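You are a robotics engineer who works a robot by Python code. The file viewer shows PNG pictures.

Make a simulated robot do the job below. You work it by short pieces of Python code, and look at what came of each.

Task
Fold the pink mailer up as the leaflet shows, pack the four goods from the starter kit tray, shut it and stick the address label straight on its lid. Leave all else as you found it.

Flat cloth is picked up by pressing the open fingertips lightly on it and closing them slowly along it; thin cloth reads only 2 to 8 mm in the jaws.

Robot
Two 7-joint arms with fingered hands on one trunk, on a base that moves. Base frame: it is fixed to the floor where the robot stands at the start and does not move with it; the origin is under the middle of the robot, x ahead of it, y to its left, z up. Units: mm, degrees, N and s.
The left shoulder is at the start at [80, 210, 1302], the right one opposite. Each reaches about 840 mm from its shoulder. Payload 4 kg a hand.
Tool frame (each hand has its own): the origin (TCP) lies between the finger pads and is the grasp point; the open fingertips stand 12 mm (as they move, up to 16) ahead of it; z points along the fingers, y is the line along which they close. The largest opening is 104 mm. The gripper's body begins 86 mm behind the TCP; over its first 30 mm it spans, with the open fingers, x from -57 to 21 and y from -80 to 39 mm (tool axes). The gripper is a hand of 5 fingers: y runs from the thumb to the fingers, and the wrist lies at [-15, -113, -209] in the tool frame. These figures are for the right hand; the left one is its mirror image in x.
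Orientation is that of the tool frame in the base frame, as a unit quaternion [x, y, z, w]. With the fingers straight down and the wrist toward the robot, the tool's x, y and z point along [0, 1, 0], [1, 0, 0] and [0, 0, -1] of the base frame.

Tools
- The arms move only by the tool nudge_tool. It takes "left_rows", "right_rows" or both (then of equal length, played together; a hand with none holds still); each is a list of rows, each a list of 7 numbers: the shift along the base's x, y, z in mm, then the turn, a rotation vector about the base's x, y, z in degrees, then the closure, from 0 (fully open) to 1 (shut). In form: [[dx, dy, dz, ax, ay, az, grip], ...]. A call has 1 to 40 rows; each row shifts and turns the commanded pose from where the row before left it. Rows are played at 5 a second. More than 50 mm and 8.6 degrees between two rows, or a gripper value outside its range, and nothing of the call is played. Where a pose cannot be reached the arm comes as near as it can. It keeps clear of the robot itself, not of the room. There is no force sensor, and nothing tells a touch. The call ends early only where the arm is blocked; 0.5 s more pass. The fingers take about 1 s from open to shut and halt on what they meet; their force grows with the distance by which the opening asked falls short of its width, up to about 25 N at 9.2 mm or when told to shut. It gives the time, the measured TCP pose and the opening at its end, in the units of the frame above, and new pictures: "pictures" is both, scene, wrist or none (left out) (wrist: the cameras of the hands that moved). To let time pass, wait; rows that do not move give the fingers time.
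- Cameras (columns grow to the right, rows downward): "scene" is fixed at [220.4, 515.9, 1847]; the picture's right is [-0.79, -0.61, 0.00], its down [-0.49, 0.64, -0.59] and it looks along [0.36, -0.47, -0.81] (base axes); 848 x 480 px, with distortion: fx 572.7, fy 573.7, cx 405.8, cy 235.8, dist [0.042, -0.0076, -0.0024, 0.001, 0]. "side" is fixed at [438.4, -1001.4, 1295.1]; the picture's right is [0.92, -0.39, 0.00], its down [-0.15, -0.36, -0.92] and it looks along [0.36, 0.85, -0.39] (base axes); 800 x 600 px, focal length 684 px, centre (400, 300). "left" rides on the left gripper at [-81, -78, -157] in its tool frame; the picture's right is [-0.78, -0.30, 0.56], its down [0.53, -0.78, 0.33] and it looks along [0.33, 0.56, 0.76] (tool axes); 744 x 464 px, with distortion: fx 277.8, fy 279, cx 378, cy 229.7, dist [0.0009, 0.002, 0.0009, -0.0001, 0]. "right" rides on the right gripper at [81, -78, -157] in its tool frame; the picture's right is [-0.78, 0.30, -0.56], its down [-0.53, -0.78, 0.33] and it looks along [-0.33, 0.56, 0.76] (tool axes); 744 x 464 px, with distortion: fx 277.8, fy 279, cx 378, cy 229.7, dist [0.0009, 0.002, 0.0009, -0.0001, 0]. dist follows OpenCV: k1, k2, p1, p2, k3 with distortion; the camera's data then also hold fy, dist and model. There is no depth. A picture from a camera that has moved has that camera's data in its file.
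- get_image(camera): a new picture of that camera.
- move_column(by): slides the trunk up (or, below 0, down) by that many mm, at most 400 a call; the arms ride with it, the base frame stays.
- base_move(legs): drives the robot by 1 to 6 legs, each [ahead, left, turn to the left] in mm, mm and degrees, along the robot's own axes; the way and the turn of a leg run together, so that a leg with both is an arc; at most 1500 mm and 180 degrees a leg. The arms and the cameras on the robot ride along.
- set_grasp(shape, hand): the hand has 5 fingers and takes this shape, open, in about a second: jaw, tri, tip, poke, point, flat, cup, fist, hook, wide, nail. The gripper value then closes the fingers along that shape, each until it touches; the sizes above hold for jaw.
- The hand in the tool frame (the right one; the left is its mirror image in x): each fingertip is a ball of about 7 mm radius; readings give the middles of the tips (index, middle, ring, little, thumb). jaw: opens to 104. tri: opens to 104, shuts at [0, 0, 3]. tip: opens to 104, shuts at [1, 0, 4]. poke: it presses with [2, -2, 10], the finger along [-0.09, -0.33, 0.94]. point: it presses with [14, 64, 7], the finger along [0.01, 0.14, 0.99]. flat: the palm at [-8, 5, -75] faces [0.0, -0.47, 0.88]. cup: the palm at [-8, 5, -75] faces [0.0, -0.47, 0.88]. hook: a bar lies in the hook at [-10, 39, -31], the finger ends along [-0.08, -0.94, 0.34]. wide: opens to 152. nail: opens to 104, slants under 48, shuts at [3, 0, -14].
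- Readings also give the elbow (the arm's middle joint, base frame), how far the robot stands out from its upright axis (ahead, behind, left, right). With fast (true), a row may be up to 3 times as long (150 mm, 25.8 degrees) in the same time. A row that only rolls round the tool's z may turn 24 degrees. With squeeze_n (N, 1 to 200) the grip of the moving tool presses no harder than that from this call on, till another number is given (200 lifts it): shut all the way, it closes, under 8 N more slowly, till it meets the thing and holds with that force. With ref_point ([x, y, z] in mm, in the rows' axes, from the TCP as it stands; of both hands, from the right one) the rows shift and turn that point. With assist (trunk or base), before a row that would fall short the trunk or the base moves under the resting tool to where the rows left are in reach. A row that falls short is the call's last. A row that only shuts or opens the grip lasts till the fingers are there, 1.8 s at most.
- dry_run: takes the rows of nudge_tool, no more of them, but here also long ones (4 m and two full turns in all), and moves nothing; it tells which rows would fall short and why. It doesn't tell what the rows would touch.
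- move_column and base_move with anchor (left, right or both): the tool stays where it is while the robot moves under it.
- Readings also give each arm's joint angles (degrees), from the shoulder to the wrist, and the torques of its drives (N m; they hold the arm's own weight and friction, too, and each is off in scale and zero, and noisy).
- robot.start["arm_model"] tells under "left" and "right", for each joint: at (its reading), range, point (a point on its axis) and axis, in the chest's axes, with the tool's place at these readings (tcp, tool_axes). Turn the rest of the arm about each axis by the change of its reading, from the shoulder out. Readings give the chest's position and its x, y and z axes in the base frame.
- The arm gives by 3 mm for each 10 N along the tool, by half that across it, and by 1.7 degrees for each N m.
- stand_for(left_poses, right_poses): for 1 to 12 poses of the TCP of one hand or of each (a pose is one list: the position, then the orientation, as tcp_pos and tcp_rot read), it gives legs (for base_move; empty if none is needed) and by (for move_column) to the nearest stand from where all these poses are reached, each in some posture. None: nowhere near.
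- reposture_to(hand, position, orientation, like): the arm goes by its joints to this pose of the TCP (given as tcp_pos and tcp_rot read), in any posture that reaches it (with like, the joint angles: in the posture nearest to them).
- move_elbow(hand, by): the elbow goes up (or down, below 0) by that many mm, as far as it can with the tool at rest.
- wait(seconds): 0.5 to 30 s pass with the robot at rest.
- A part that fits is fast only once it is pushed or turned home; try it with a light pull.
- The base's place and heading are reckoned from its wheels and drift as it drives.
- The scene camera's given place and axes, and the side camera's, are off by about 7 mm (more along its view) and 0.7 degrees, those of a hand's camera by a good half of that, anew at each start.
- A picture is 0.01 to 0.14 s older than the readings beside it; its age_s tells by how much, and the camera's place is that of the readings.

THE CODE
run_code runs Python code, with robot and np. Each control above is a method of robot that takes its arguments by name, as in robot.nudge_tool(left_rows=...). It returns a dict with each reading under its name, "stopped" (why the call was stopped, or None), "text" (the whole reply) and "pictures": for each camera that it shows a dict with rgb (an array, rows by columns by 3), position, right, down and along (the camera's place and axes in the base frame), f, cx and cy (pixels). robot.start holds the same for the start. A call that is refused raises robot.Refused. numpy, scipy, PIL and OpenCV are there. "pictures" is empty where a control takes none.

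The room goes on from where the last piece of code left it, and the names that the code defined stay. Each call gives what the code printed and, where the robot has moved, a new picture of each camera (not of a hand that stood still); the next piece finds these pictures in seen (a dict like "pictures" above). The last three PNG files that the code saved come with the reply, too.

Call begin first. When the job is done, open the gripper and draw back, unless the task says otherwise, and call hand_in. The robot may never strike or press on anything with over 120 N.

Request:
begin()

```text
The code runs in /workdir/runs/start0.
t: 0.0
left_tcp_pos: [433.6, 528.4, 1099.0]
left_tcp_rot: [0.707, 0.707, 0.0, 0.0]
left_width: 103.6
left_shape: jaw
left_fingertips: [[-6.0, 57.8, 3.1], [11.0, 58.4, 4.0], [27.9, 59.9, 0.1], [43.3, 57.6, -19.1], [0.6, -59.3, 1.2]]
left_joint angles: [78.2, 54.1, -36.4, 86.2, 54.9, -94.3, -23.1]
left_joint torques: [0.97, 11.7, 2.89, 3.58, 0.38, 0.81, -0.06]
left_elbow: [118.4, 441.7, 1114.6]
right_tcp_pos: [424.0, -541.1, 1119.4]
right_tcp_rot: [0.707, 0.707, -0.001, 0.0]
right_width: 103.6
right_shape: jaw
right_fingertips: [[6.2, 57.9, 3.0], [-10.4, 58.9, 4.1], [-28.3, 58.7, -0.1], [-43.1, 57.1, -19.3], [-0.5, -58.8, 1.5]]
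right_joint angles: [85.4, 61.7, -45.4, 85.0, 64.9, -90.8, -20.5]
right_joint torques: [0.69, 12.57, 3.22, 3.17, 0.27, 0.88, -0.02]
right_elbow: [86.4, -466.9, 1146.8]
trunk travel left (down, up): [-677.0, 163.0]
robot x, y, heading: [0.5, -1.8, -0.2]
stands out: [512.0, 270.0, 590.0, 603.0]
chest position: [1.8, 0.0, 1301.4]
chest axes: [[1.0, 0.0, -0.0017], [0.0, 1.0, 0.0001], [0.0017, -0.0001, 1.0]]
at 0 s; pictures: scene, right, left, side
```

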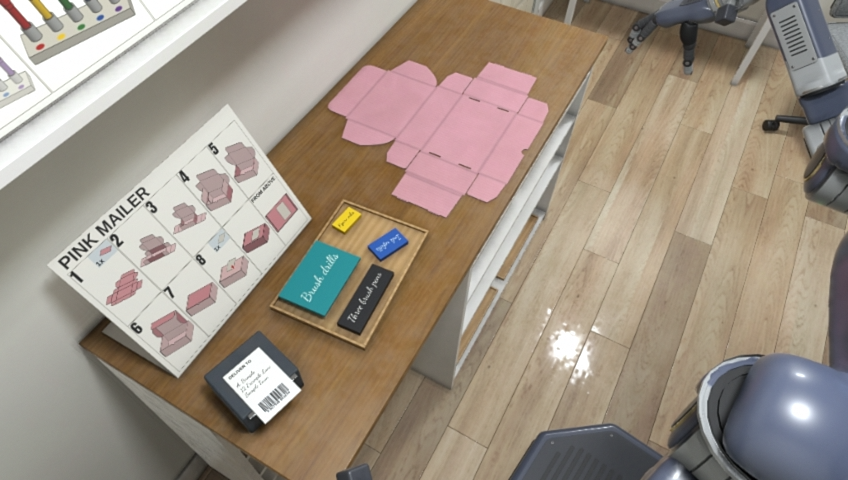

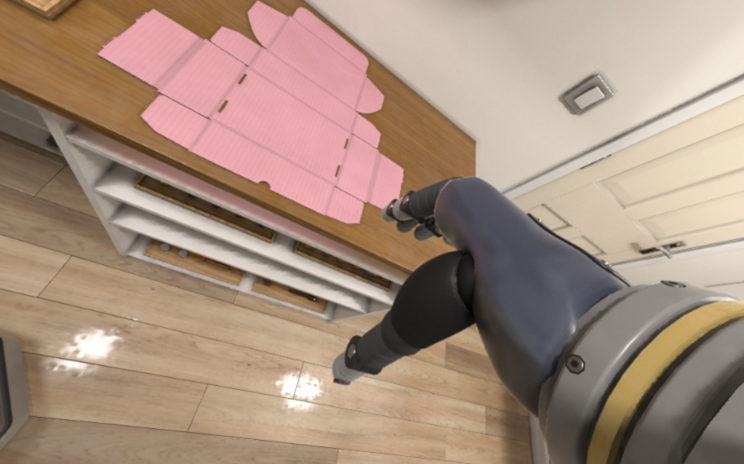

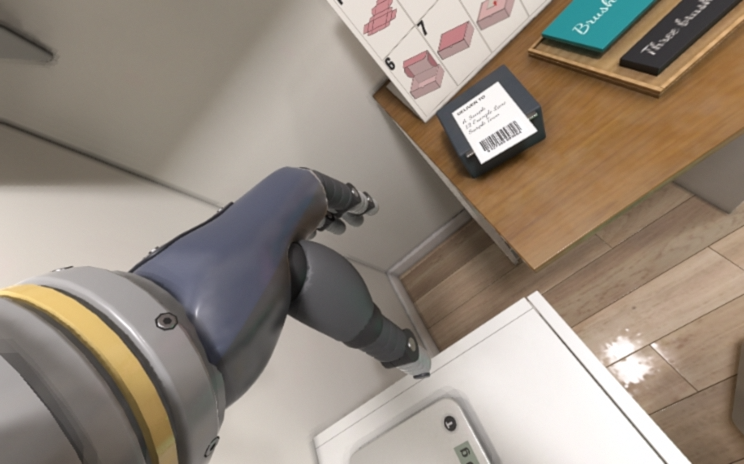

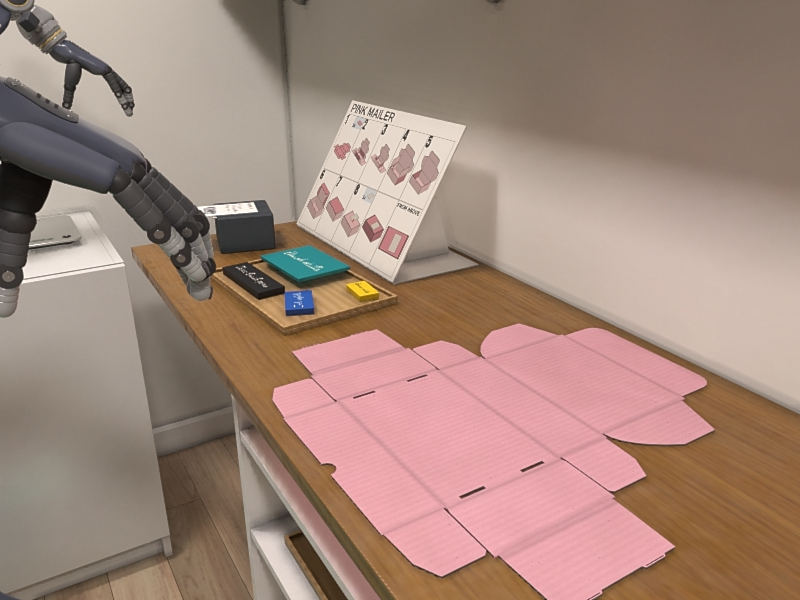

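```python
import cv2, json
from PIL import Image
print(robot.start.keys())
for k,v in robot.start.items():
    if k not in ('pictures','text'):
        print(k, v)
P=robot.start['pictures']
for c in P:
    print(c, {k:(v if k!='rgb' else v.shape) for k,v in P[c].items()})
im=P['scene']['rgb']
Image.fromarray(im[90:390,40:330]).resize((1160,1200),Image.LANCZOS).save('a.png')
im=P['side']['rgb']
Image.fromarray(im[90:290,290:480]).resize((1140,1200),Image.LANCZOS).save('b.png')
```

```text
dict_keys(['stopped', 'text', 't', 'left_tcp_pos', 'left_tcp_rot', 'left_width', 'left_shape', 'left_fingertips', 'left_joint angles', 'left_joint torques', 'left_elbow', 'right_tcp_pos', 'right_tcp_rot', 'right_width', 'right_shape', 'right_fingertips', 'right_joint angles', 'right_joint torques', 'right_elbow', 'trunk travel left (down, up)', 'robot x, y, heading', 'stands out', 'chest position', 'chest axes', 'pictures', 'arm_model'])
stopped None
t 0.0
left_tcp_pos [433.6, 528.4, 1099.0]
left_tcp_rot [0.707, 0.707, 0.0, 0.0]
left_width 103.6
left_shape jaw
left_fingertips [[-6.0, 57.8, 3.1], [11.0, 58.4, 4.0], [27.9, 59.9, 0.1], [43.3, 57.6, -19.1], [0.6, -59.3, 1.2]]
left_joint angles [78.2, 54.1, -36.4, 86.2, 54.9, -94.3, -23.1]
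left_joint torques [0.97, 11.7, 2.89, 3.58, 0.38, 0.81, -0.06]
left_elbow [118.4, 441.7, 1114.6]
right_tcp_pos [424.0, -541.1, 1119.4]
right_tcp_rot [0.707, 0.707, -0.001, 0.0]
right_width 103.6
right_shape jaw
right_fingertips [[6.2, 57.9, 3.0], [-10.4, 58.9, 4.1], [-28.3, 58.7, -0.1], [-43.1, 57.1, -19.3], [-0.5, -58.8, 1.5]]
right_joint angles [85.4, 61.7, -45.4, 85.0, 64.9, -90.8, -20.5]
right_joint torques [0.69, 12.57, 3.22, 3.17, 0.27, 0.88, -0.02]
right_elbow [86.4, -466.9, 1146.8]
trunk travel left (down, up) [-677.0, 163.0]
robot x, y, heading [0.5, -1.8, -0.2]
stands out [512.0, 270.0, 590.0, 603.0]
chest position [1.8, 0.0, 1301.4]
chest axes [[1.0, 0.0, -0.0017], [0.0, 1.0, 0.0001], [0.0017, -0.0001, 1.0]]
arm_model {'left': {'at': [78.17, 54.13, -36.4, 86.24, 54.88, -94.3, -23.11], 'range': [[-107.0, 107.0], [-66.0, 124.0], [-147.0, 147.0], [2.0, 147.0], [-164.0, 164.0], [-115.0, 115.0], [-172.0, 172.0]], 'point': [[77.6, 210.1, 70.2], [77.7, 210.1, 0.2], [92.8, 281.5, -52.5], [114.3, 441.2, -188.6], [177.7, 463.4, -117.1], [317.6, 543.2, 8.0], [359.9, 543.2, -47.7]], 'axis': [[-0.0017, 0.0001, 1.0], [0.9788, -0.2049, 0.0017], [-0.1671, -0.7931, 0.5858], [0.7174, -0.5053, -0.4795], [-0.6858, -0.3913, -0.6136], [0.3126, -0.9198, 0.2372], [-0.604, 0.0002, 0.797]], 'slides': [False, False, False, False, False, False, False], 'tcp': [431.7, 528.2, -200.9], 'tool_axes': [[0.0002, 1.0, -0.0002], [1.0, -0.0002, 0.0027], [0.0027, -0.0002, -1.0]]}, 'right': {'at': [85.44, 61.69, -45.4, 85.01, 64.95, -90.76, -20.52], 'range': [[-107.0, 107.0], [-66.0, 124.0], [-147.0, 147.0], [2.0, 147.0], [-164.0, 164.0], [-115.0, 115.0], [-172.0, 172.0]], 'point': [[77.6, -209.9, 70.2], [77.7, -209.9, 0.2], [84.1, -288.9, -42.4], [84.3, -467.7, -154.3], [155.1, -484.3, -88.5], [305.7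, -555.8, 29.0], [348.0, -555.8, -26.8]], 'axis': [[0.0017, -0.0001, -1.0], [-0.9968, -0.0795, -0.0017], [0.0708, -0.8777, -0.474], [-0.6742, -0.3924, 0.6257], [0.7385, -0.3505, 0.576], [-0.2794, -0.9366, -0.2116], [0.6038, -0.0001, -0.7972]], 'slides': [False, False, False, False, False, False, False], 'tcp': [419.7, -540.9, -180.0], 'tool_axes': [[0.0, 1.0, -0.0001], [1.0, 0.0, 0.0025], [0.0025, -0.0001, -1.0]]}}
scene {'position': array([ 220.4,  515.9, 1847. ]), 'right': array([-0.7914, -0.6113,  0.    ]), 'down': array([-0.4943,  0.6399, -0.5884]), 'along': array([ 0.3597, -0.4656, -0.8086]), 'f': 572.7, 'cx': 405.8, 'cy': 235.8, 'fy': 573.7, 'dist': array([ 0.042 , -0.0076, -0.0024,  0.001 ,  0.    ]), 'model': 'radial', 'age_s': 0.07, 'rgb': (480, 848, 3)}
right {'position': array([ 346.4, -459.7, 1277.1]), 'right': array([ 0.2958, -0.7754,  0.5579]), 'down': array([-0.7773, -0.5348, -0.3311]), 'along': array([ 0.5551, -0.3358, -0.761 ]), 'f': 277.8, 'cx': 378.0, 'cy': 229.7, 'fy': 279.0, 'dist': array([ 0.0009,  0.002 ,  0.0009, -0.0001,  0.    ]), 'model': 'radial', 'age_s': 0.017, 'rgb': (464, 744, 3)}
left {'position': array([ 358. ,  447.1, 1257.2]), 'right': array([-0.2963, -0.7753, -0.5578]), 'down': array([-0.7765,  0.5356, -0.332 ]), 'along': array([ 0.5561,  0.3348, -0.7607]), 'f': 277.8, 'cx': 378.0, 'cy': 229.7, 'fy': 279.0, 'dist': array([ 0.0009,  0.002 ,  0.0009, -0.0001,  0.    ]), 'model': 'radial', 'age_s': 0.04, 'rgb': (464, 744, 3)}
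side {'position': array([  438.4, -1001.4,  1295.1]), 'right': array([ 0.9196, -0.3929,  0.    ]), 'down': array([-0.1526, -0.3571, -0.9215]), 'along': array([ 0.362 ,  0.8474, -0.3884]), 'f': 684.5, 'cx': 400.0, 'cy': 300.0, 'age_s': 0.11, 'rgb': (600, 800, 3)}
at 0 s; pictures: a.png, b.png
```

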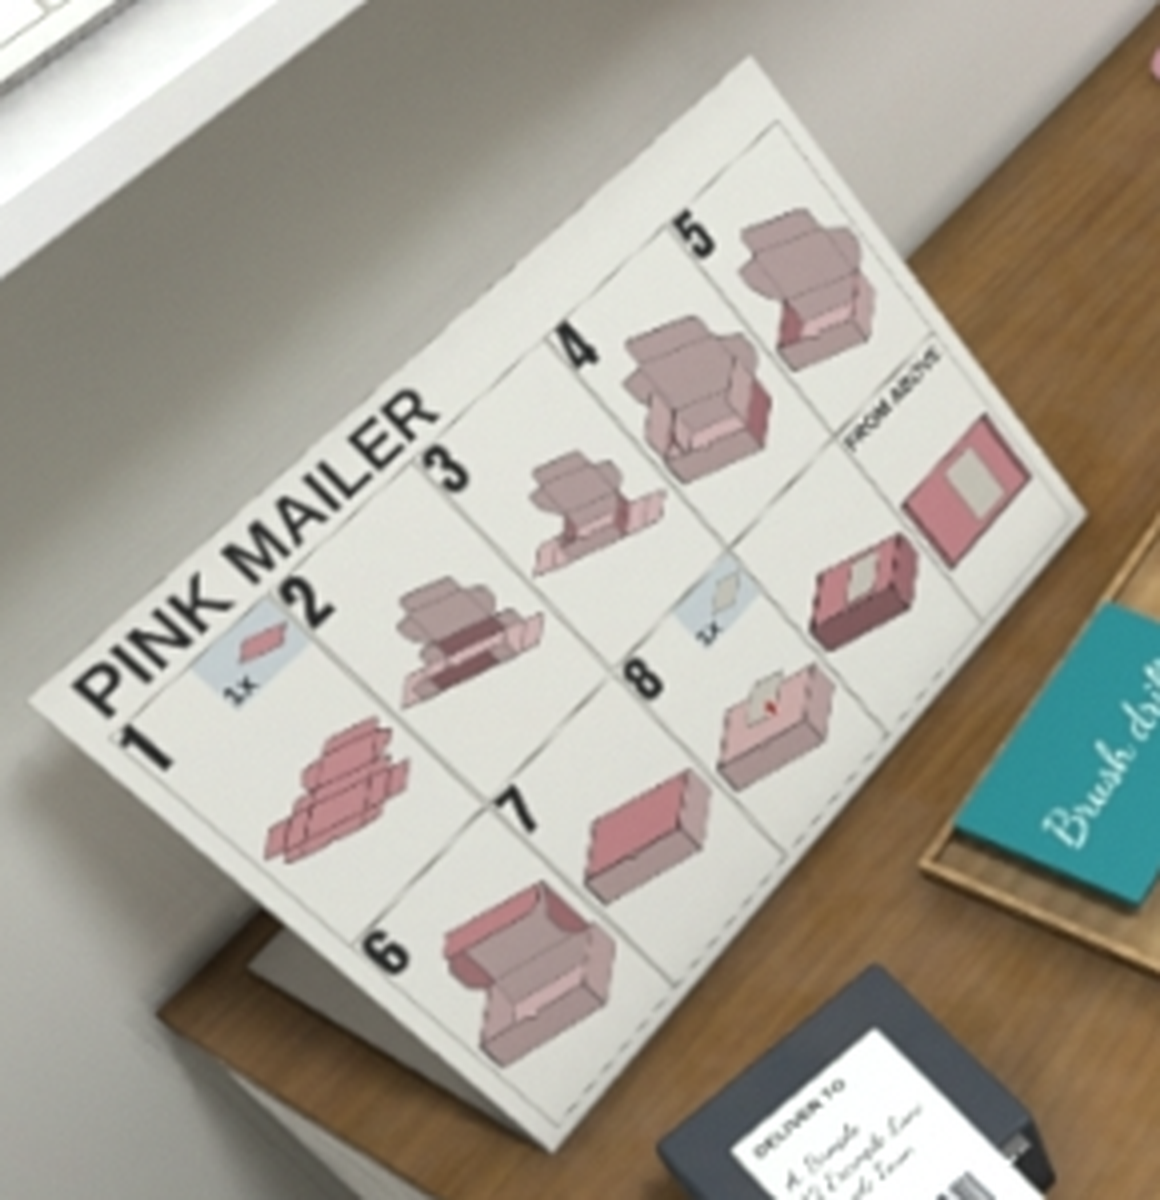

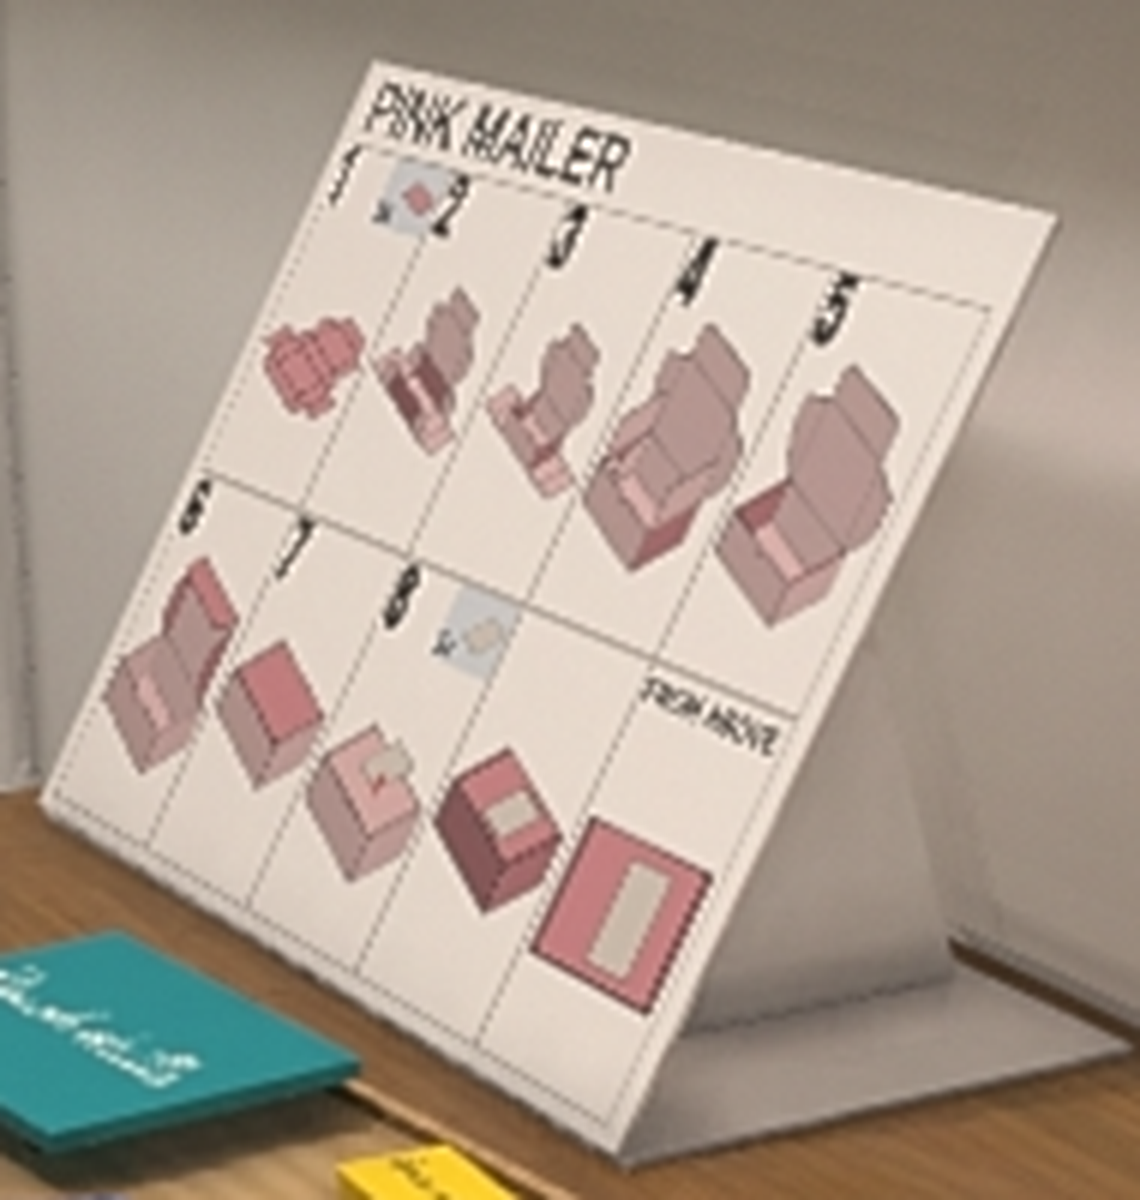

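```python
from scipy.spatial.transform import Rotation as Rot
from scipy.optimize import least_squares
np.set_printoptions(precision=1, suppress=True, linewidth=160)
P0={c:dict(P[c]) for c in P}
def Kd(c):
    K=np.array([[c['f'],0,c['cx']],[0,c.get('fy',c['f']),c['cy']],[0,0,1.]])
    d=np.array(c.get('dist',np.zeros(5)),float)
    return K,d
def camR(c): return np.array([c['right'],c['down'],c['along']],float)
def ray(c,uv):
    K,d=Kd(c)
    n=cv2.undistortPoints(np.array([[uv]],float),K,d)[0,0]
    v=camR(c).T@np.array([n[0],n[1],1.])
    return np.array(c['position'],float), v/np.linalg.norm(v)
def proj(c,X):
    K,d=Kd(c); X=np.atleast_2d(np.array(X,float))
    Xc=(X-np.array(c['position']))@camR(c).T
    uv,_=cv2.projectPoints(Xc.reshape(-1,1,3),np.zeros(3),np.zeros(3),K,d)
    return uv.reshape(-1,2)
def onz(c,uv,z):
    o,v=ray(c,uv); return o+v*(z-o[2])/v[2]
def tri(obs):
    A=np.zeros((3,3));b=np.zeros(3)
    for c,uv in obs:
        o,v=ray(c,uv);M=np.eye(3)-np.outer(v,v);A+=M;b+=M@o
    X=np.linalg.solve(A,b)
    return X,[float(np.round(np.linalg.norm(proj(c,X)[0]-np.array(uv)),1)) for c,uv in obs]
def crop(c,x0,y0,x1,y1,s,name,grid=20,pts=None,lines=None):
    im=c['rgb'][y0:y1,x0:x1]
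    im=cv2.resize(im,None,fx=s,fy=s,interpolation=cv2.INTER_CUBIC).copy()
    f=lambda p:(int(round((p[0]-x0+.5)*s-.5)),int(round((p[1]-y0+.5)*s-.5)))
    if grid:
        for x in range((x0//grid+1)*grid,x1,grid):
            a=f((x,y0));cv2.line(im,(a[0],0),(a[0],8),(255,255,0),1);cv2.putText(im,str(x),(a[0]-12,20),0,.4,(255,255,0),1)
        for y in range((y0//grid+1)*grid,y1,grid):
            a=f((x0,y));cv2.line(im,(0,a[1]),(8,a[1]),(255,255,0),1);cv2.putText(im,str(y),(10,a[1]+4),0,.4,(255,255,0),1)
    if pts is not None:
        for p in proj(c,pts): cv2.circle(im,f(p),3,(0,255,0),1)
    if lines is not None:
        for L in lines:
            q=proj(c,L)
            for a,b in zip(q[:-1],q[1:]): cv2.line(im,f(a),f(b),(0,255,0),1,cv2.LINE_AA)
    Image.fromarray(im).save(name)
crop(P0['scene'],310,40,570,230,5,'a.png')
crop(P0['side'],260,310,730,600,3,'b.png')
crop(P0['right'],90,0,420,240,4,'c.png')
```

```text
at 0 s; pictures: a.png, b.png, c.png
```

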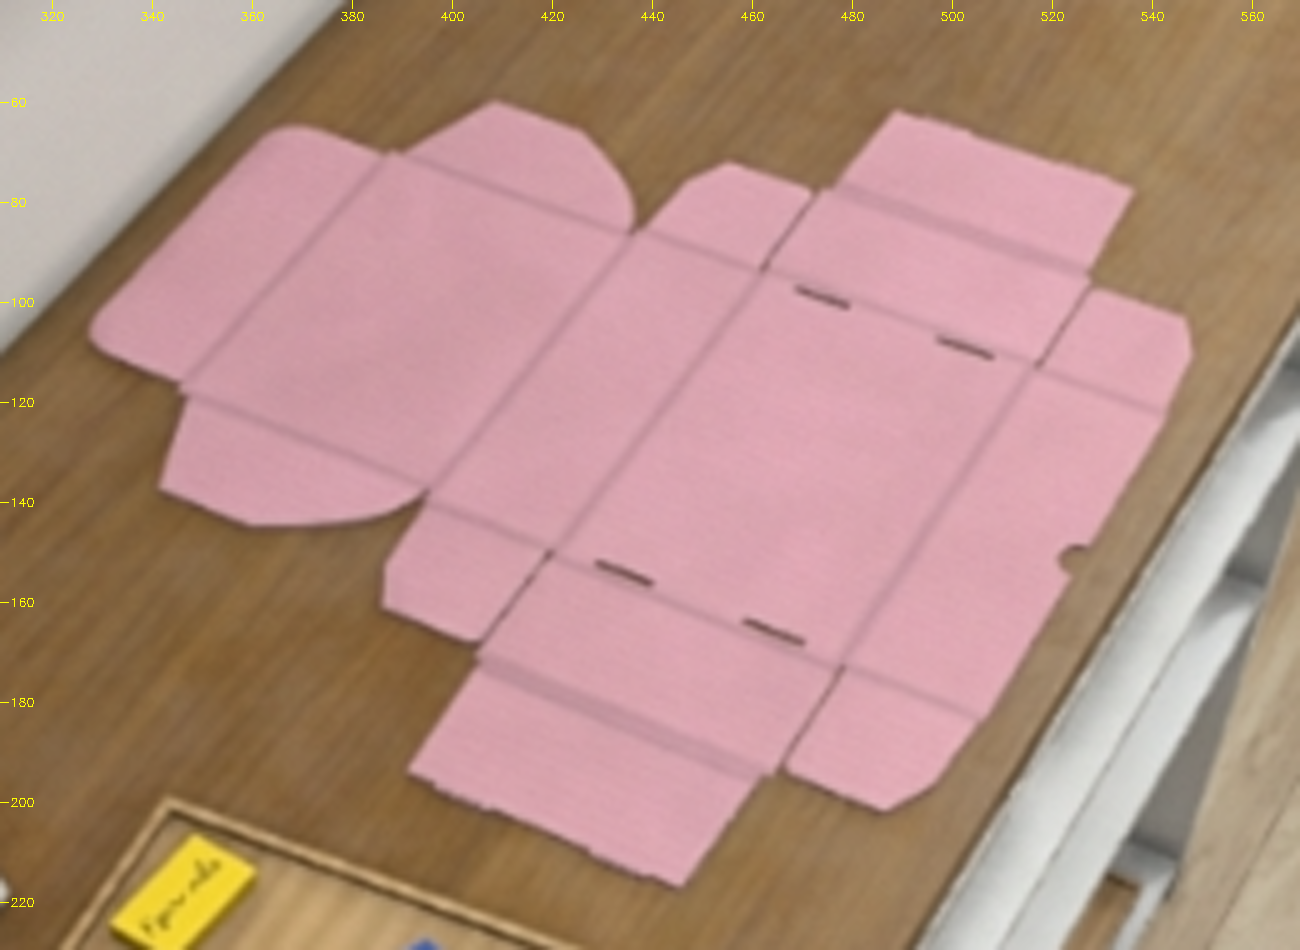

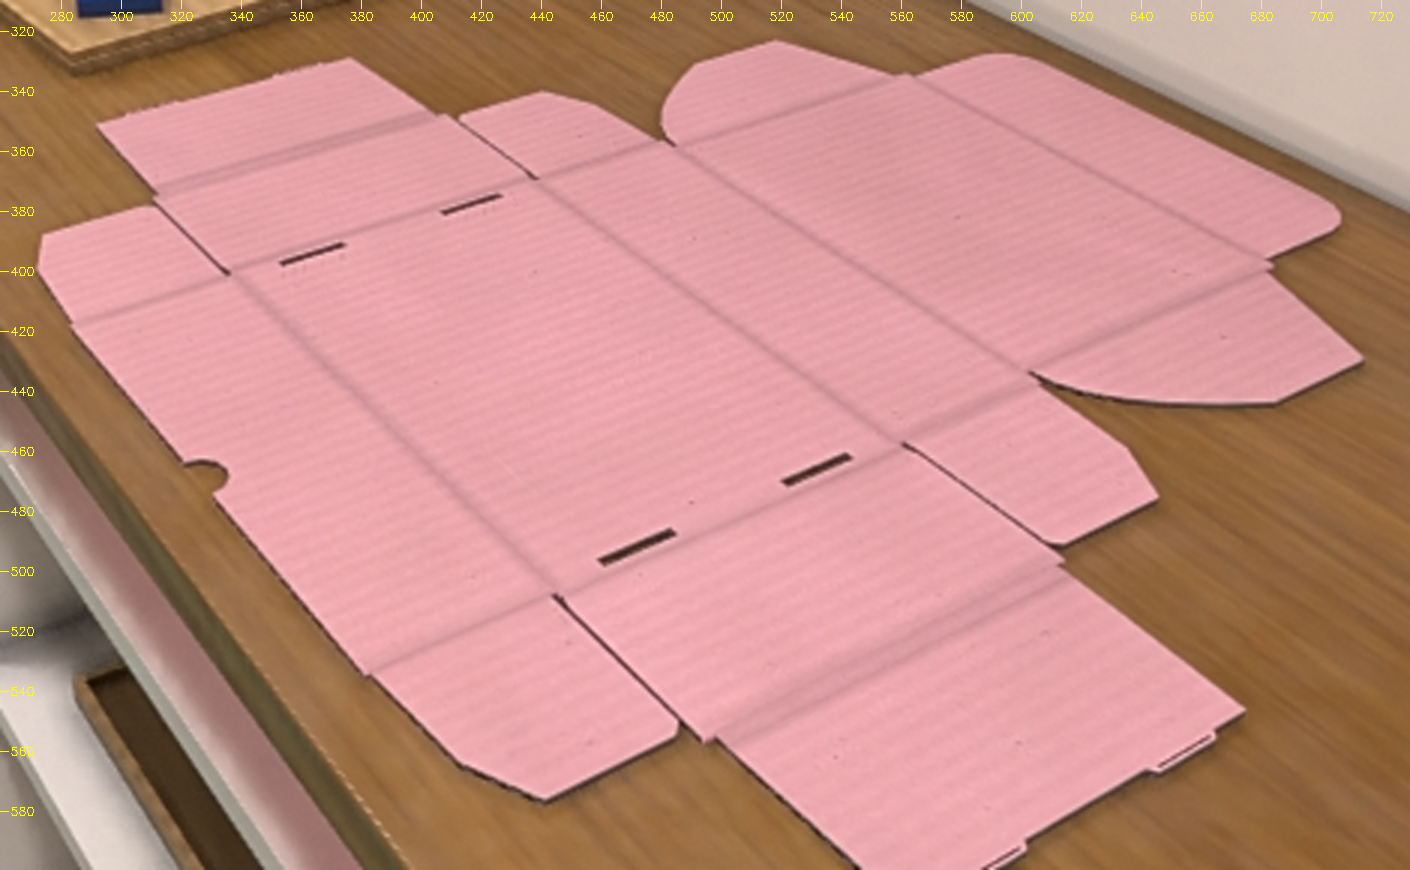

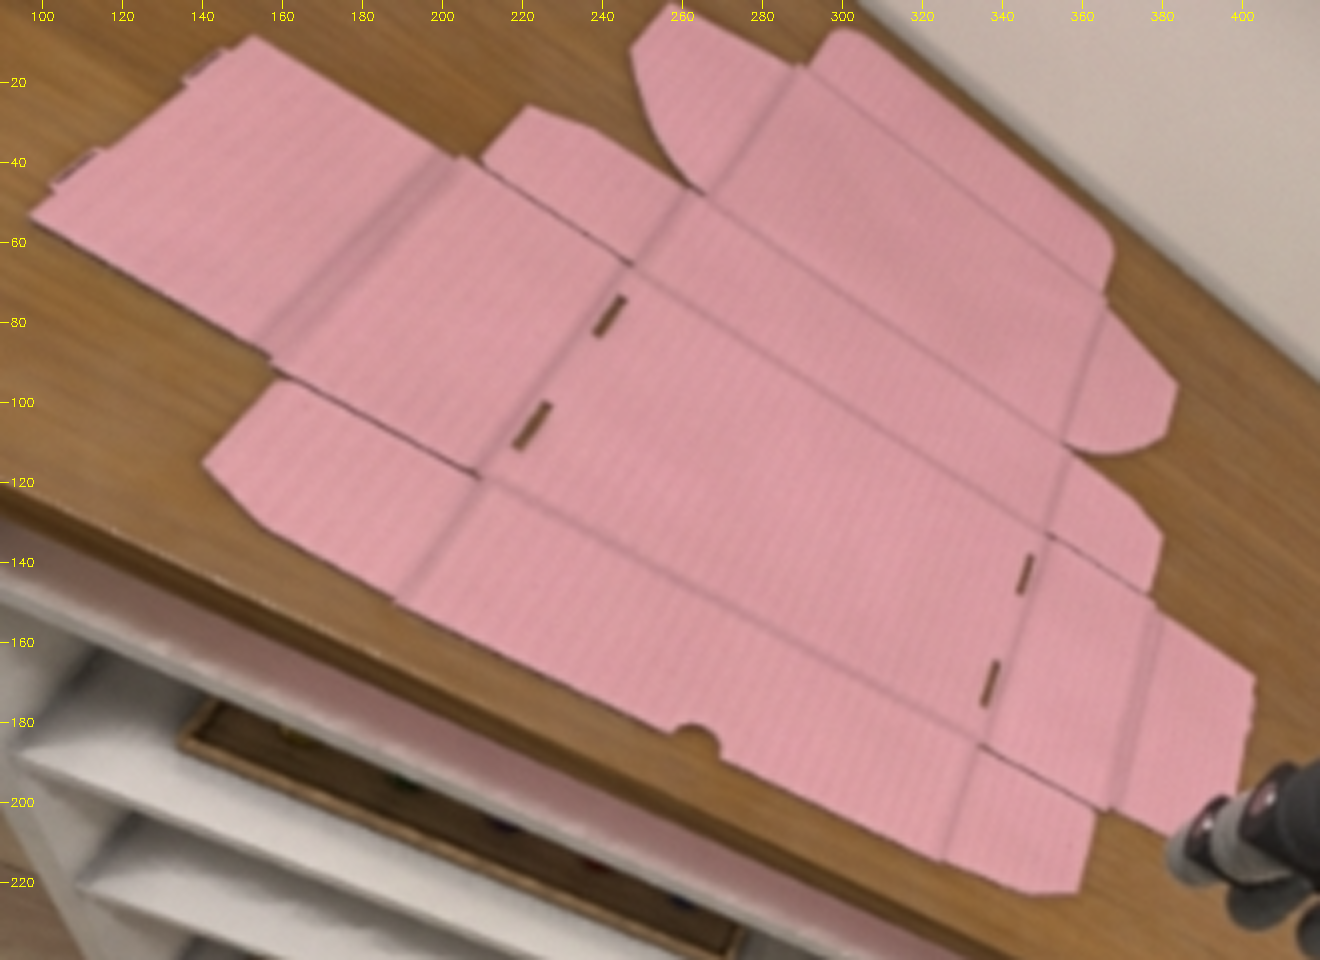

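```python
def un(p,x0,y0,s): return ((p[0]+.5)/s-.5+x0,(p[1]+.5)/s-.5+y0)
S=lambda p:un(p,310,40,5); D=lambda p:un(p,260,310,3); Rr=lambda p:un(p,90,0,4)
feat={
'baseFL':(S((845,665)),D((230,273)),Rr((481,478))),
'baseBL':(S((552,551)),D((538,179)),Rr((633,265))),
'baseFR':(S((1038,367)),D((554,595)),Rr((979,745))),
'baseBR':(S((762,270)),D((903,443)),Rr((1047,534))),
'innerLF':(S((681,886)),D((97,125)),Rr((29,216))),
'innerLB':(S((407,769)),D((351,58)),Rr((254,34))),
'innerRB':(S((895,110)),D((1246,710)),Rr((1256,677))),
'wingL':(S((160,489)),D((776,40)),Rr((668,1))),
'wingR':(S((495,100)),D((1364,360)),Rr((1178,384))),
'earFL':(S((886,811)),D((43,235)),Rr((202,463))),
'earFR':(S((1186,316)),D((545,801)),Rr((1078,891))),
'slotLF':(S((774,632)),D((312,254)),Rr((533,426))),
'slotLB':(S((624,573)),D((471,204)),Rr((610,316))),
'slotRF':(S((965,348)),D((637,547)),Rr((990,684))),
'slotRB':(S((823,297)),D((817,469)),Rr((1025,574))),
}
for k,(a,b,c) in feat.items():
    print(k,*tri([(P0['scene'],a),(P0['side'],b),(P0['right'],c)]),tri([(P0['scene'],a),(P0['side'],b)])[0],tri([(P0['right'],c),(P0['side'],b)])[0],tri([(P0['right'],c),(P0['scene'],a)])[0])
```

```text
baseFL [ 645.9 -306.8  853.6] [2.7, 5.1, 1.3] [ 645.6 -305.1  854. ] [ 647.9 -308.3  856.3] [ 643.9 -307.5  851. ]
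baseBL [ 797.3 -282.9  852.1] [1.9, 4.7, 1.2] [ 797.6 -282.   853.1] [ 799.3 -283.1  853.2] [ 795.3 -283.3  849.6]
baseFR [ 680.  -531.   854.3] [2.5, 5.7, 1.4] [ 679.5 -533.2  854.1] [ 685.6 -529.1  851.4] [ 673.5 -526.8  859.9]
baseBR [ 830.6 -508.   853.4] [1.6, 5.3, 1.2] [ 830.8 -509.6  854.2] [ 836.1 -506.   850.7] [ 825.1 -505.4  855.6]
innerLF [ 631.6 -156.2  851.2] [2.8, 4.8, 4.6] [ 630.7 -152.6  853. ] [ 630.7 -164.1  858.7] [ 631.2 -157.6  845.7]
innerLB [ 767.7 -134.5  851.1] [2.1, 4.3, 3.4] [ 767.3 -131.8  853.1] [ 765.9 -140.3  856.4] [ 767.7 -135.6  845.9]
innerRB [ 846.8 -657.2  854.1] [1.8, 5.9, 1.7] [ 846.  -660.2  855.3] [ 854.6 -655.4  849.1] [ 837.4 -649.5  861.1]
wingL [ 973.7 -199.   851.1] [1.3, 4.5, 2.1] [ 974.2 -198.2  853.4] [ 975.3 -199.   851.9] [ 972.6 -199.4  847.4]
wingR [1024.  -532.1  853.2] [1.1, 4.5, 1.6] [1024.1 -534.5  854.7] [1032.2 -529.3  848.7] [1017.8 -528.8  855.6]
earFL [ 584.  -246.2  852.5] [3.2, 4.8, 3.4] [ 582.9 -243.   853.1] [ 585.  -251.2  858.4] [ 582.9 -247.5  848.2]
earFR [ 640.  -606.8  855. ] [2.8, 5.4, 2.4] [ 638.5 -610.1  854.9] [ 646.1 -604.8  850.9] [ 631.5 -598.1  866. ]
slotLF [ 683.2 -304.6  852.8] [2.3, 4.4, 1.4] [ 682.9 -302.7  853.3] [ 684.3 -306.6  855.8] [ 681.9 -305.4  849.8]
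slotLB [ 761.  -292.3  852.6] [2.0, 4.4, 1.2] [ 761.1 -290.8  853.4] [ 762.1 -293.7  854.8] [ 759.7 -293.   849.6]
slotRF [ 716.  -520.9  854.2] [2.2, 5.3, 1.1] [ 715.7 -522.8  854.3] [ 721.2 -519.2  851.7] [ 710.1 -517.6  858.3]
slotRB [ 793.8 -508.9  854.2] [1.8, 5.3, 1.2] [ 793.8 -510.9  854.7] [ 799.6 -506.7  851.1] [ 787.7 -505.8  857.5]
at 0 s; pictures: none, as the robot has not moved
```

```python
def ortho(c,x0,x1,y0,y1,z,s=1.0,name=None,grid=50,O=None,A=None):
    # picture: up=+x, left=+y ; optional local frame O,A (3x3 columns)
    xs=np.arange(x1,x0,-1/s); ys=np.arange(y1,y0,-1/s)
    X,Y=np.meshgrid(xs,ys,indexing='ij')
    W=np.stack([X,Y,np.full_like(X,z)],-1).reshape(-1,3)
    if O is not None: W=W@A.T+O
    Xc=(W-np.array(c['position']))@camR(c).T
    K,d=Kd(c)
    zc=np.maximum(Xc[:,2],1e-3);a=Xc[:,0]/zc;b=Xc[:,1]/zc;r2=a*a+b*b
    k=1+d[0]*r2+d[1]*r2*r2
    u=K[0,0]*(a*k+2*d[2]*a*b+d[3]*(r2+2*a*a))+K[0,2]; v=K[1,1]*(b*k+d[2]*(r2+2*b*b)+2*d[3]*a*b)+K[1,2]
    u[(Xc[:,2]<1)|(r2>4)]=-10
    im=cv2.remap(c['rgb'],u.reshape(X.shape).astype('f4'),v.reshape(X.shape).astype('f4'),cv2.INTER_CUBIC).copy()
    if grid:
        ov=im.copy()
        for x in np.arange(np.ceil(x0/grid)*grid,x1,grid):
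            r=int(round((x1-x)*s));cv2.line(ov,(0,r),(im.shape[1],r),(0,255,255),1)
        for y in np.arange(np.ceil(y0/grid)*grid,y1,grid):
            q=int(round((y1-y)*s));cv2.line(ov,(q,0),(q,im.shape[0]),(0,255,255),1)
        im=cv2.addWeighted(ov,.3,im,.7,0)
        for x in np.arange(np.ceil(x0/grid)*grid,x1,grid):
            r=int(round((x1-x)*s));cv2.putText(im,'%d'%x,(2,r-2),0,.4,(255,255,0),1)
        for y in np.arange(np.ceil(y0/grid)*grid,y1,grid):
            q=int(round((y1-y)*s));cv2.putText(im,'%d'%y,(q+2,12),0,.4,(255,255,0),1)
    if name: Image.fromarray(im).save(name)
    return im
ortho(P0['scene'],450,1250,-900,650,852,1,'a.png')
ortho(P0['side'],500,1200,-750,-50,853,1.6,'b.png');
```

```text
at 0 s; pictures: a.png, b.png
```

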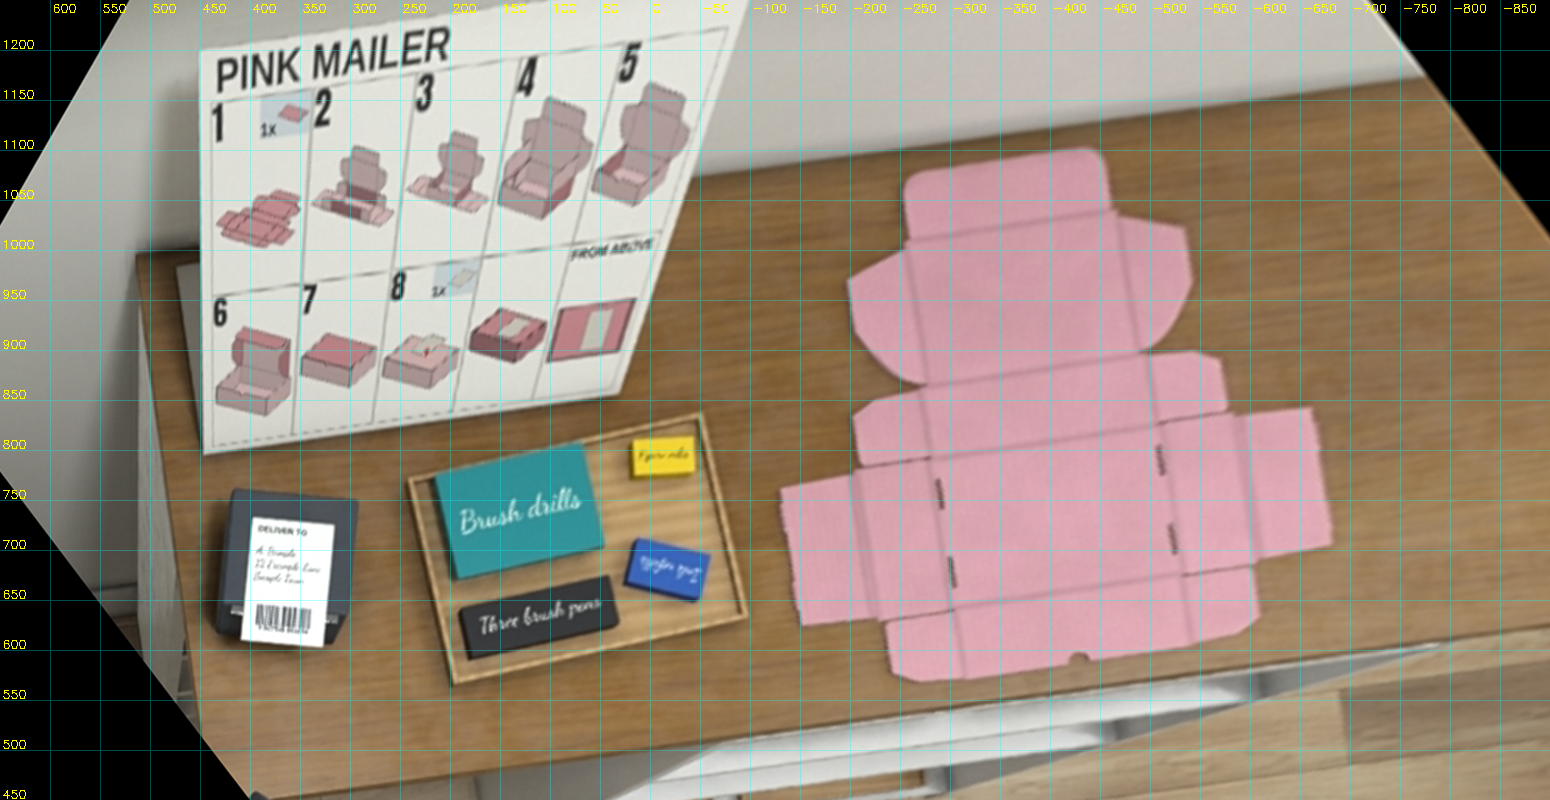

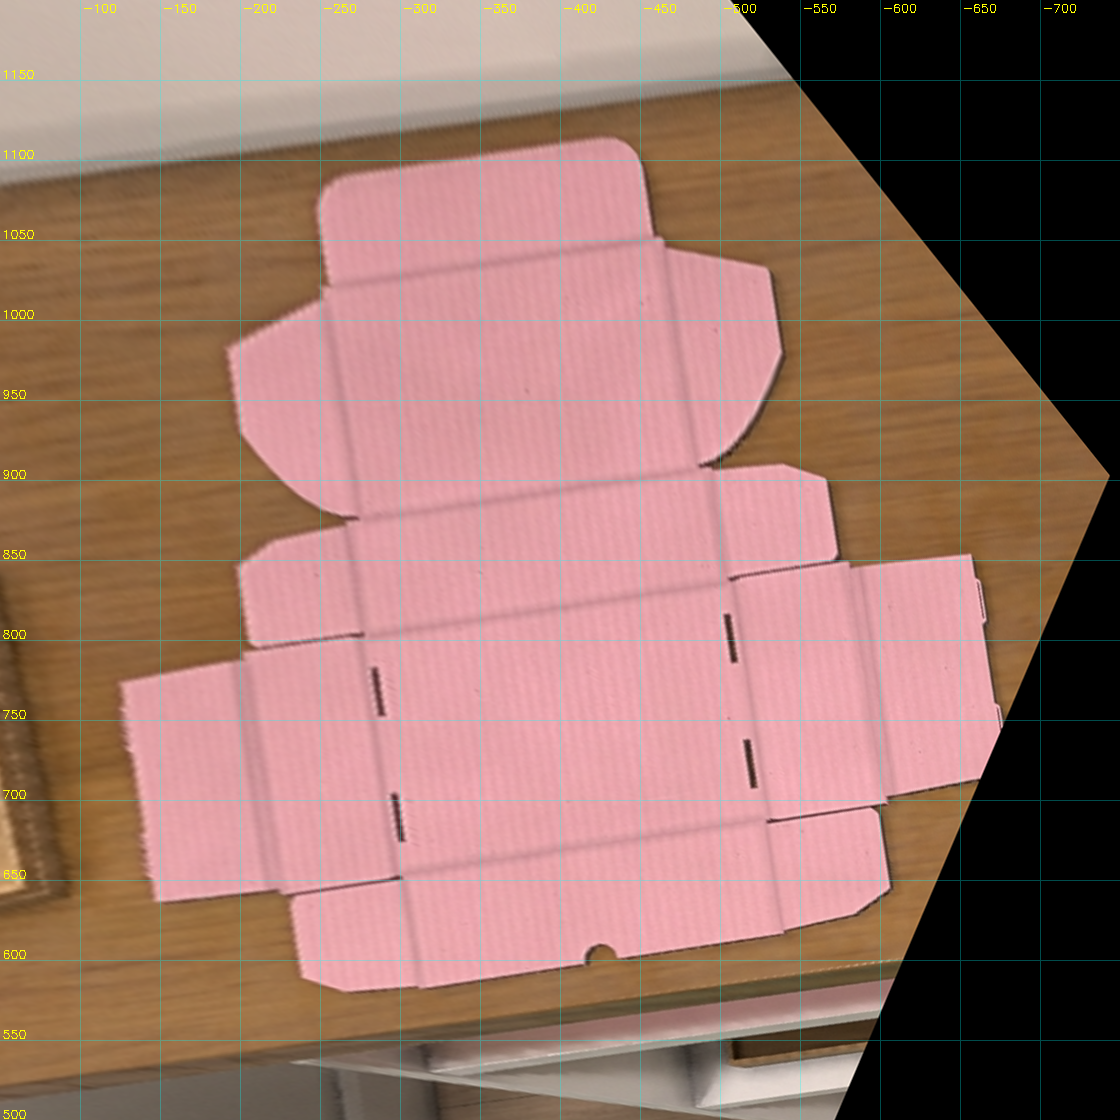

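```python
import time
c=P0['scene']
for n,uv,z in [('leg',(735,83),0),('wheel',(770,128),0),('leg2',(568,20),0),('unitcorner',(452,388),0),('unitR',(545,215),0),('basefront',(545,432),250),('basefront',(545,432),150),('basefront2',(610,425),250),('basefront3',(510,478),250)]:
    print(n,onz(c,uv,z))
for z in (1350,1450,1550): print('shelf',z,onz(c,(0,190),z),onz(c,(248,0),z))
ST={'r':robot.start}
def upd(r):
    ST['r']=r
    if r.get('stopped'): print('STOPPED:',r['stopped'])
    return r
def pose(h):
    r=ST['r']; return np.array(r[h+'_tcp_pos'],float),Rot.from_quat(r[h+'_tcp_rot']).as_matrix()
print(robot.dry_run(right_rows=[[0,250,0,0,0,0,0]],left_rows=[[0,-250,0,0,0,0,0]])['text'])
print([a for a in dir(robot) if not a.startswith('_')])
```

```text
leg [  338.4 -2240.4     0. ]
wheel [  106.  -2026.5     0. ]
leg2 [ 1227.9 -2221.6     0. ]
unitcorner [ 536.6 -145.2    0. ]
unitR [ 656.2 -977.6    0. ]
basefront [ 221. -110.  250.]
basefront [ 221.  -149.2  150. ]
basefront2 [  89.9 -236.8  250. ]
basefront3 [234.5  51.  250. ]
shelf 1350 [ 838.6  457.8 1350. ] [ 897.6   28.6 1350. ]
shelf 1450 [ 714.2  469.5 1450. ] [ 761.3  126.6 1450. ]
shelf 1550 [ 589.8  481.2 1550. ] [ 625.1  224.7 1550. ]
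every row is in reach
left fingertips at the last pose, as now bent (base frame): [[492.0, 272.0, 1097.0], [493.0, 289.0, 1096.0], [494.0, 306.0, 1100.0], [491.0, 321.0, 1119.0], [375.0, 278.0, 1098.0]]
right fingertips at the last pose, as now bent (base frame): [[480.0, -285.0, 1117.0], [481.0, -302.0, 1116.0], [481.0, -319.0, 1120.0], [479.0, -334.0, 1139.0], [363.0, -291.0, 1118.0]]
['Refused', 'start']
at 0 s; pictures: scene, side
```

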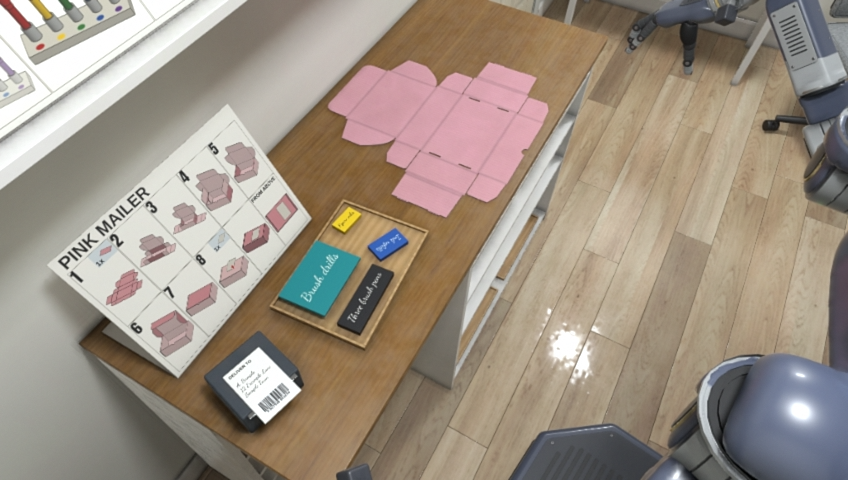

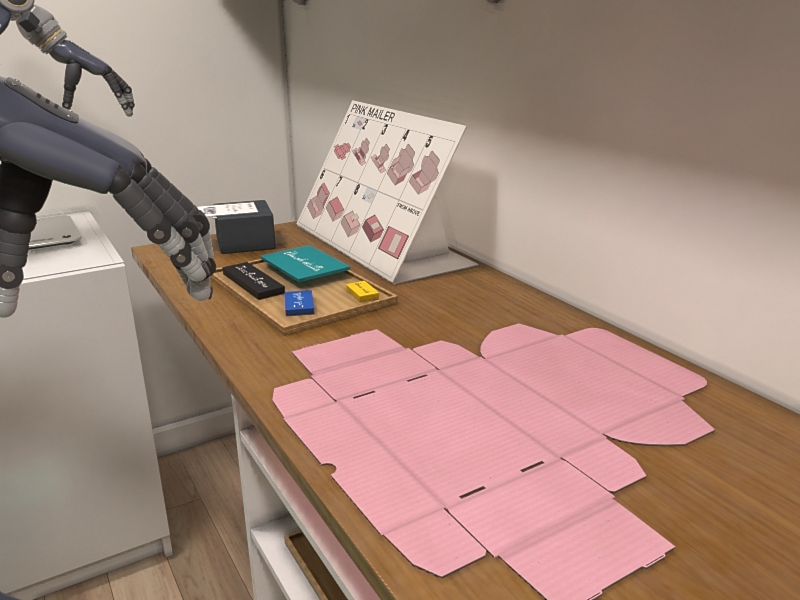

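```python
from scipy.spatial.transform import Slerp
CMD={}
GR={'left':0.,'right':0.}
def sync(h=None):
    for k in ([h] if h else ['left','right']): CMD[k]=pose(k)
sync()
def rv(v): return Rot.from_rotvec(np.radians(np.array(v,float))).as_matrix()
def Rx(a): return rv([a,0,0])
def Ry(a): return rv([0,a,0])
def Rz(a): return rv([0,0,a])
RDOWN=np.array([[0,1,0],[1,0,0],[0,0,-1.]])
def angle(Ra,Rb): return np.degrees(np.linalg.norm(Rot.from_matrix(Rb@Ra.T).as_rotvec()))
def interp(a,b,n):
    (p0,R0),(p1,R1)=a,b
    w=Rot.from_matrix(R1@R0.T).as_rotvec()
    return [(p0+(p1-p0)*i/n,Rot.from_rotvec(w*i/n).as_matrix()@R0) for i in range(1,n+1)]
def nsteps(a,b,step,astep): return max(1,int(np.ceil(max(np.linalg.norm(b[0]-a[0])/step,angle(a[1],b[1])/astep)-1e-9)))
def torows(start,poses,grips):
    rows=[];p,R=start
    for (q,Q),g in zip(poses,grips):
        rows.append([float(x) for x in list(q-p)+list(np.degrees(Rot.from_matrix(Q@R.T).as_rotvec()))+[g]]);p,R=q,Q
    return rows
def densify(L,R_,step,astep):
    # L,R_: lists of waypoints (p,R) of equal length or None
    W={k:v for k,v in (('left',L),('right',R_)) if v is not None}
    n=len(next(iter(W.values())));out={k:[] for k in W};cur={k:CMD[k] for k in W}
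    for i in range(n):
        m=max(nsteps(cur[k],W[k][i],step,astep) for k in W)
        for k in W:
            out[k]+=interp(cur[k],W[k][i],m);cur[k]=W[k][i]
    return out
def norm_wp(w,h):
    if w is None: return None
    if isinstance(w,tuple): w=[w]
    out=[];R=CMD[h][1]
    for p,Q in w:
        if Q is not None: R=np.array(Q,float)
        out.append((np.array(p,float),R))
    return out
def report(hs):
    r=ST['r']
    for h in hs:
        p,R=pose(h)
        print(h,'pos',p,'err',p-CMD[h][0],'aerr %.1f'%angle(R,CMD[h][1]),'w',r[h+'_width'],'q',np.array(r[h+'_joint angles']).round(0),'elb',np.array(r[h+'_elbow']).round(0))
def go(L=None,R=None,step=40,astep=7,gl=None,gr=None,dry=False,quiet=False,**kw):
    L=norm_wp(L,'left');R=norm_wp(R,'right')
    out=densify(L,R,step,astep)
    g={'left':GR['left'] if gl is None else gl,'right':GR['right'] if gr is None else gr}
    n=len(next(iter(out.values())))
    if dry:
        idx=np.unique(np.linspace(0,n-1,min(n,40)).round().astype(int))
        a={h+'_rows':torows(CMD[h],[out[h][i] for i in idx],[g[h]]*len(idx)) for h in out}
        t=robot.dry_run(**a)['text'];print(t);return t
    for i in range(0,n,40):
        a={h+'_rows':torows(CMD[h],out[h][i:i+40],[g[h]]*40) for h in out}
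        r=upd(robot.nudge_tool(**a,**kw))
        for h in out: CMD[h]=out[h][i:i+40][-1];GR[h]=g[h]
        if r.get('stopped'):
            report(out);print(r['text'][:600])
            for h in out: sync(h)
            return False
    if not quiet: report(out)
    return True
def grip(h,g,**kw):
    r=upd(robot.nudge_tool(**{h+'_rows':[[0,0,0,0,0,0,g]]},**kw));GR[h]=g
    print(h,'width',r[h+'_width'],r[h+'_fingertips'])
def shape(h,s):
    r=upd(robot.set_grasp(shape=s,hand=h));GR[h]=0.
    print(h,s,r[h+'_width'],r[h+'_fingertips'])
def img(c):
    r=robot.get_image(camera=c); return r['pictures'][c]
def tips(h):
    p,R=pose(h); return np.array(ST['r'][h+'_fingertips'])@R.T+p
go(L=([430,260,1130],RDOWN),R=([430,-330,1130],RDOWN))
print(ST['r']['text'])
```

```text
left pos [ 432.6  260.7 1132.9] err [2.6 0.7 2.9] aerr 0.2 w 103.6 q [  64.   58.  -57.  124.   50. -103.   32.] elb [ 175.  442. 1139.]
right pos [ 429.  -329.7 1129.4] err [-1.   0.3 -0.6] aerr 0.1 w 103.6 q [  74.   56.  -54.  119.   55. -100.   18.] elb [ 133. -450. 1124.]
t: 2.6
left_tcp_pos: [432.6, 260.7, 1132.9]
left_tcp_rot: [0.707, 0.707, -0.001, -0.001]
left_width: 103.6
left_shape: jaw
left_fingertips: [[-6.0, 57.8, 3.1], [11.0, 58.4, 4.0], [27.9, 59.9, 0.1], [43.3, 57.6, -19.1], [0.6, -59.3, 1.2]]
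left_joint angles: [63.6, 58.3, -56.6, 123.5, 50.1, -103.2, 31.9]
left_joint torques: [1.08, 9.03, 3.27, 1.66, -0.38, 0.65, -0.04]
left_elbow: [175.2, 442.3, 1138.6]
right_tcp_pos: [429.0, -329.7, 1129.4]
right_tcp_rot: [0.707, 0.707, -0.001, 0.0]
right_width: 103.6
right_shape: jaw
right_fingertips: [[6.2, 57.9, 3.0], [-10.4, 58.9, 4.1], [-28.3, 58.7, -0.1], [-43.1, 57.1, -19.3], [-0.5, -58.8, 1.5]]
right_joint angles: [74.0, 56.3, -53.6, 118.6, 54.7, -99.7, 17.6]
right_joint torques: [0.78, 9.22, 2.79, 1.9, -0.25, 0.86, 0.0]
right_elbow: [133.1, -449.5, 1123.5]
left joints allow a turn about the tool's z of: [170.0, -70.0]
right joints allow a turn about the tool's z of: [80.0, -150.0]
trunk travel left (down, up): [-677.0, 163.0]
robot x, y, heading: [0.5, -1.8, -0.2]
stands out: [509.0, 270.0, 518.0, 521.0]
chest position: [2.1, -0.1, 1301.4]
chest axes: [[1.0, 0.0, -0.002], [0.0, 1.0, 0.0002], [0.002, -0.0002, 1.0]]
at 3 s; pictures: scene, right, left, side
```

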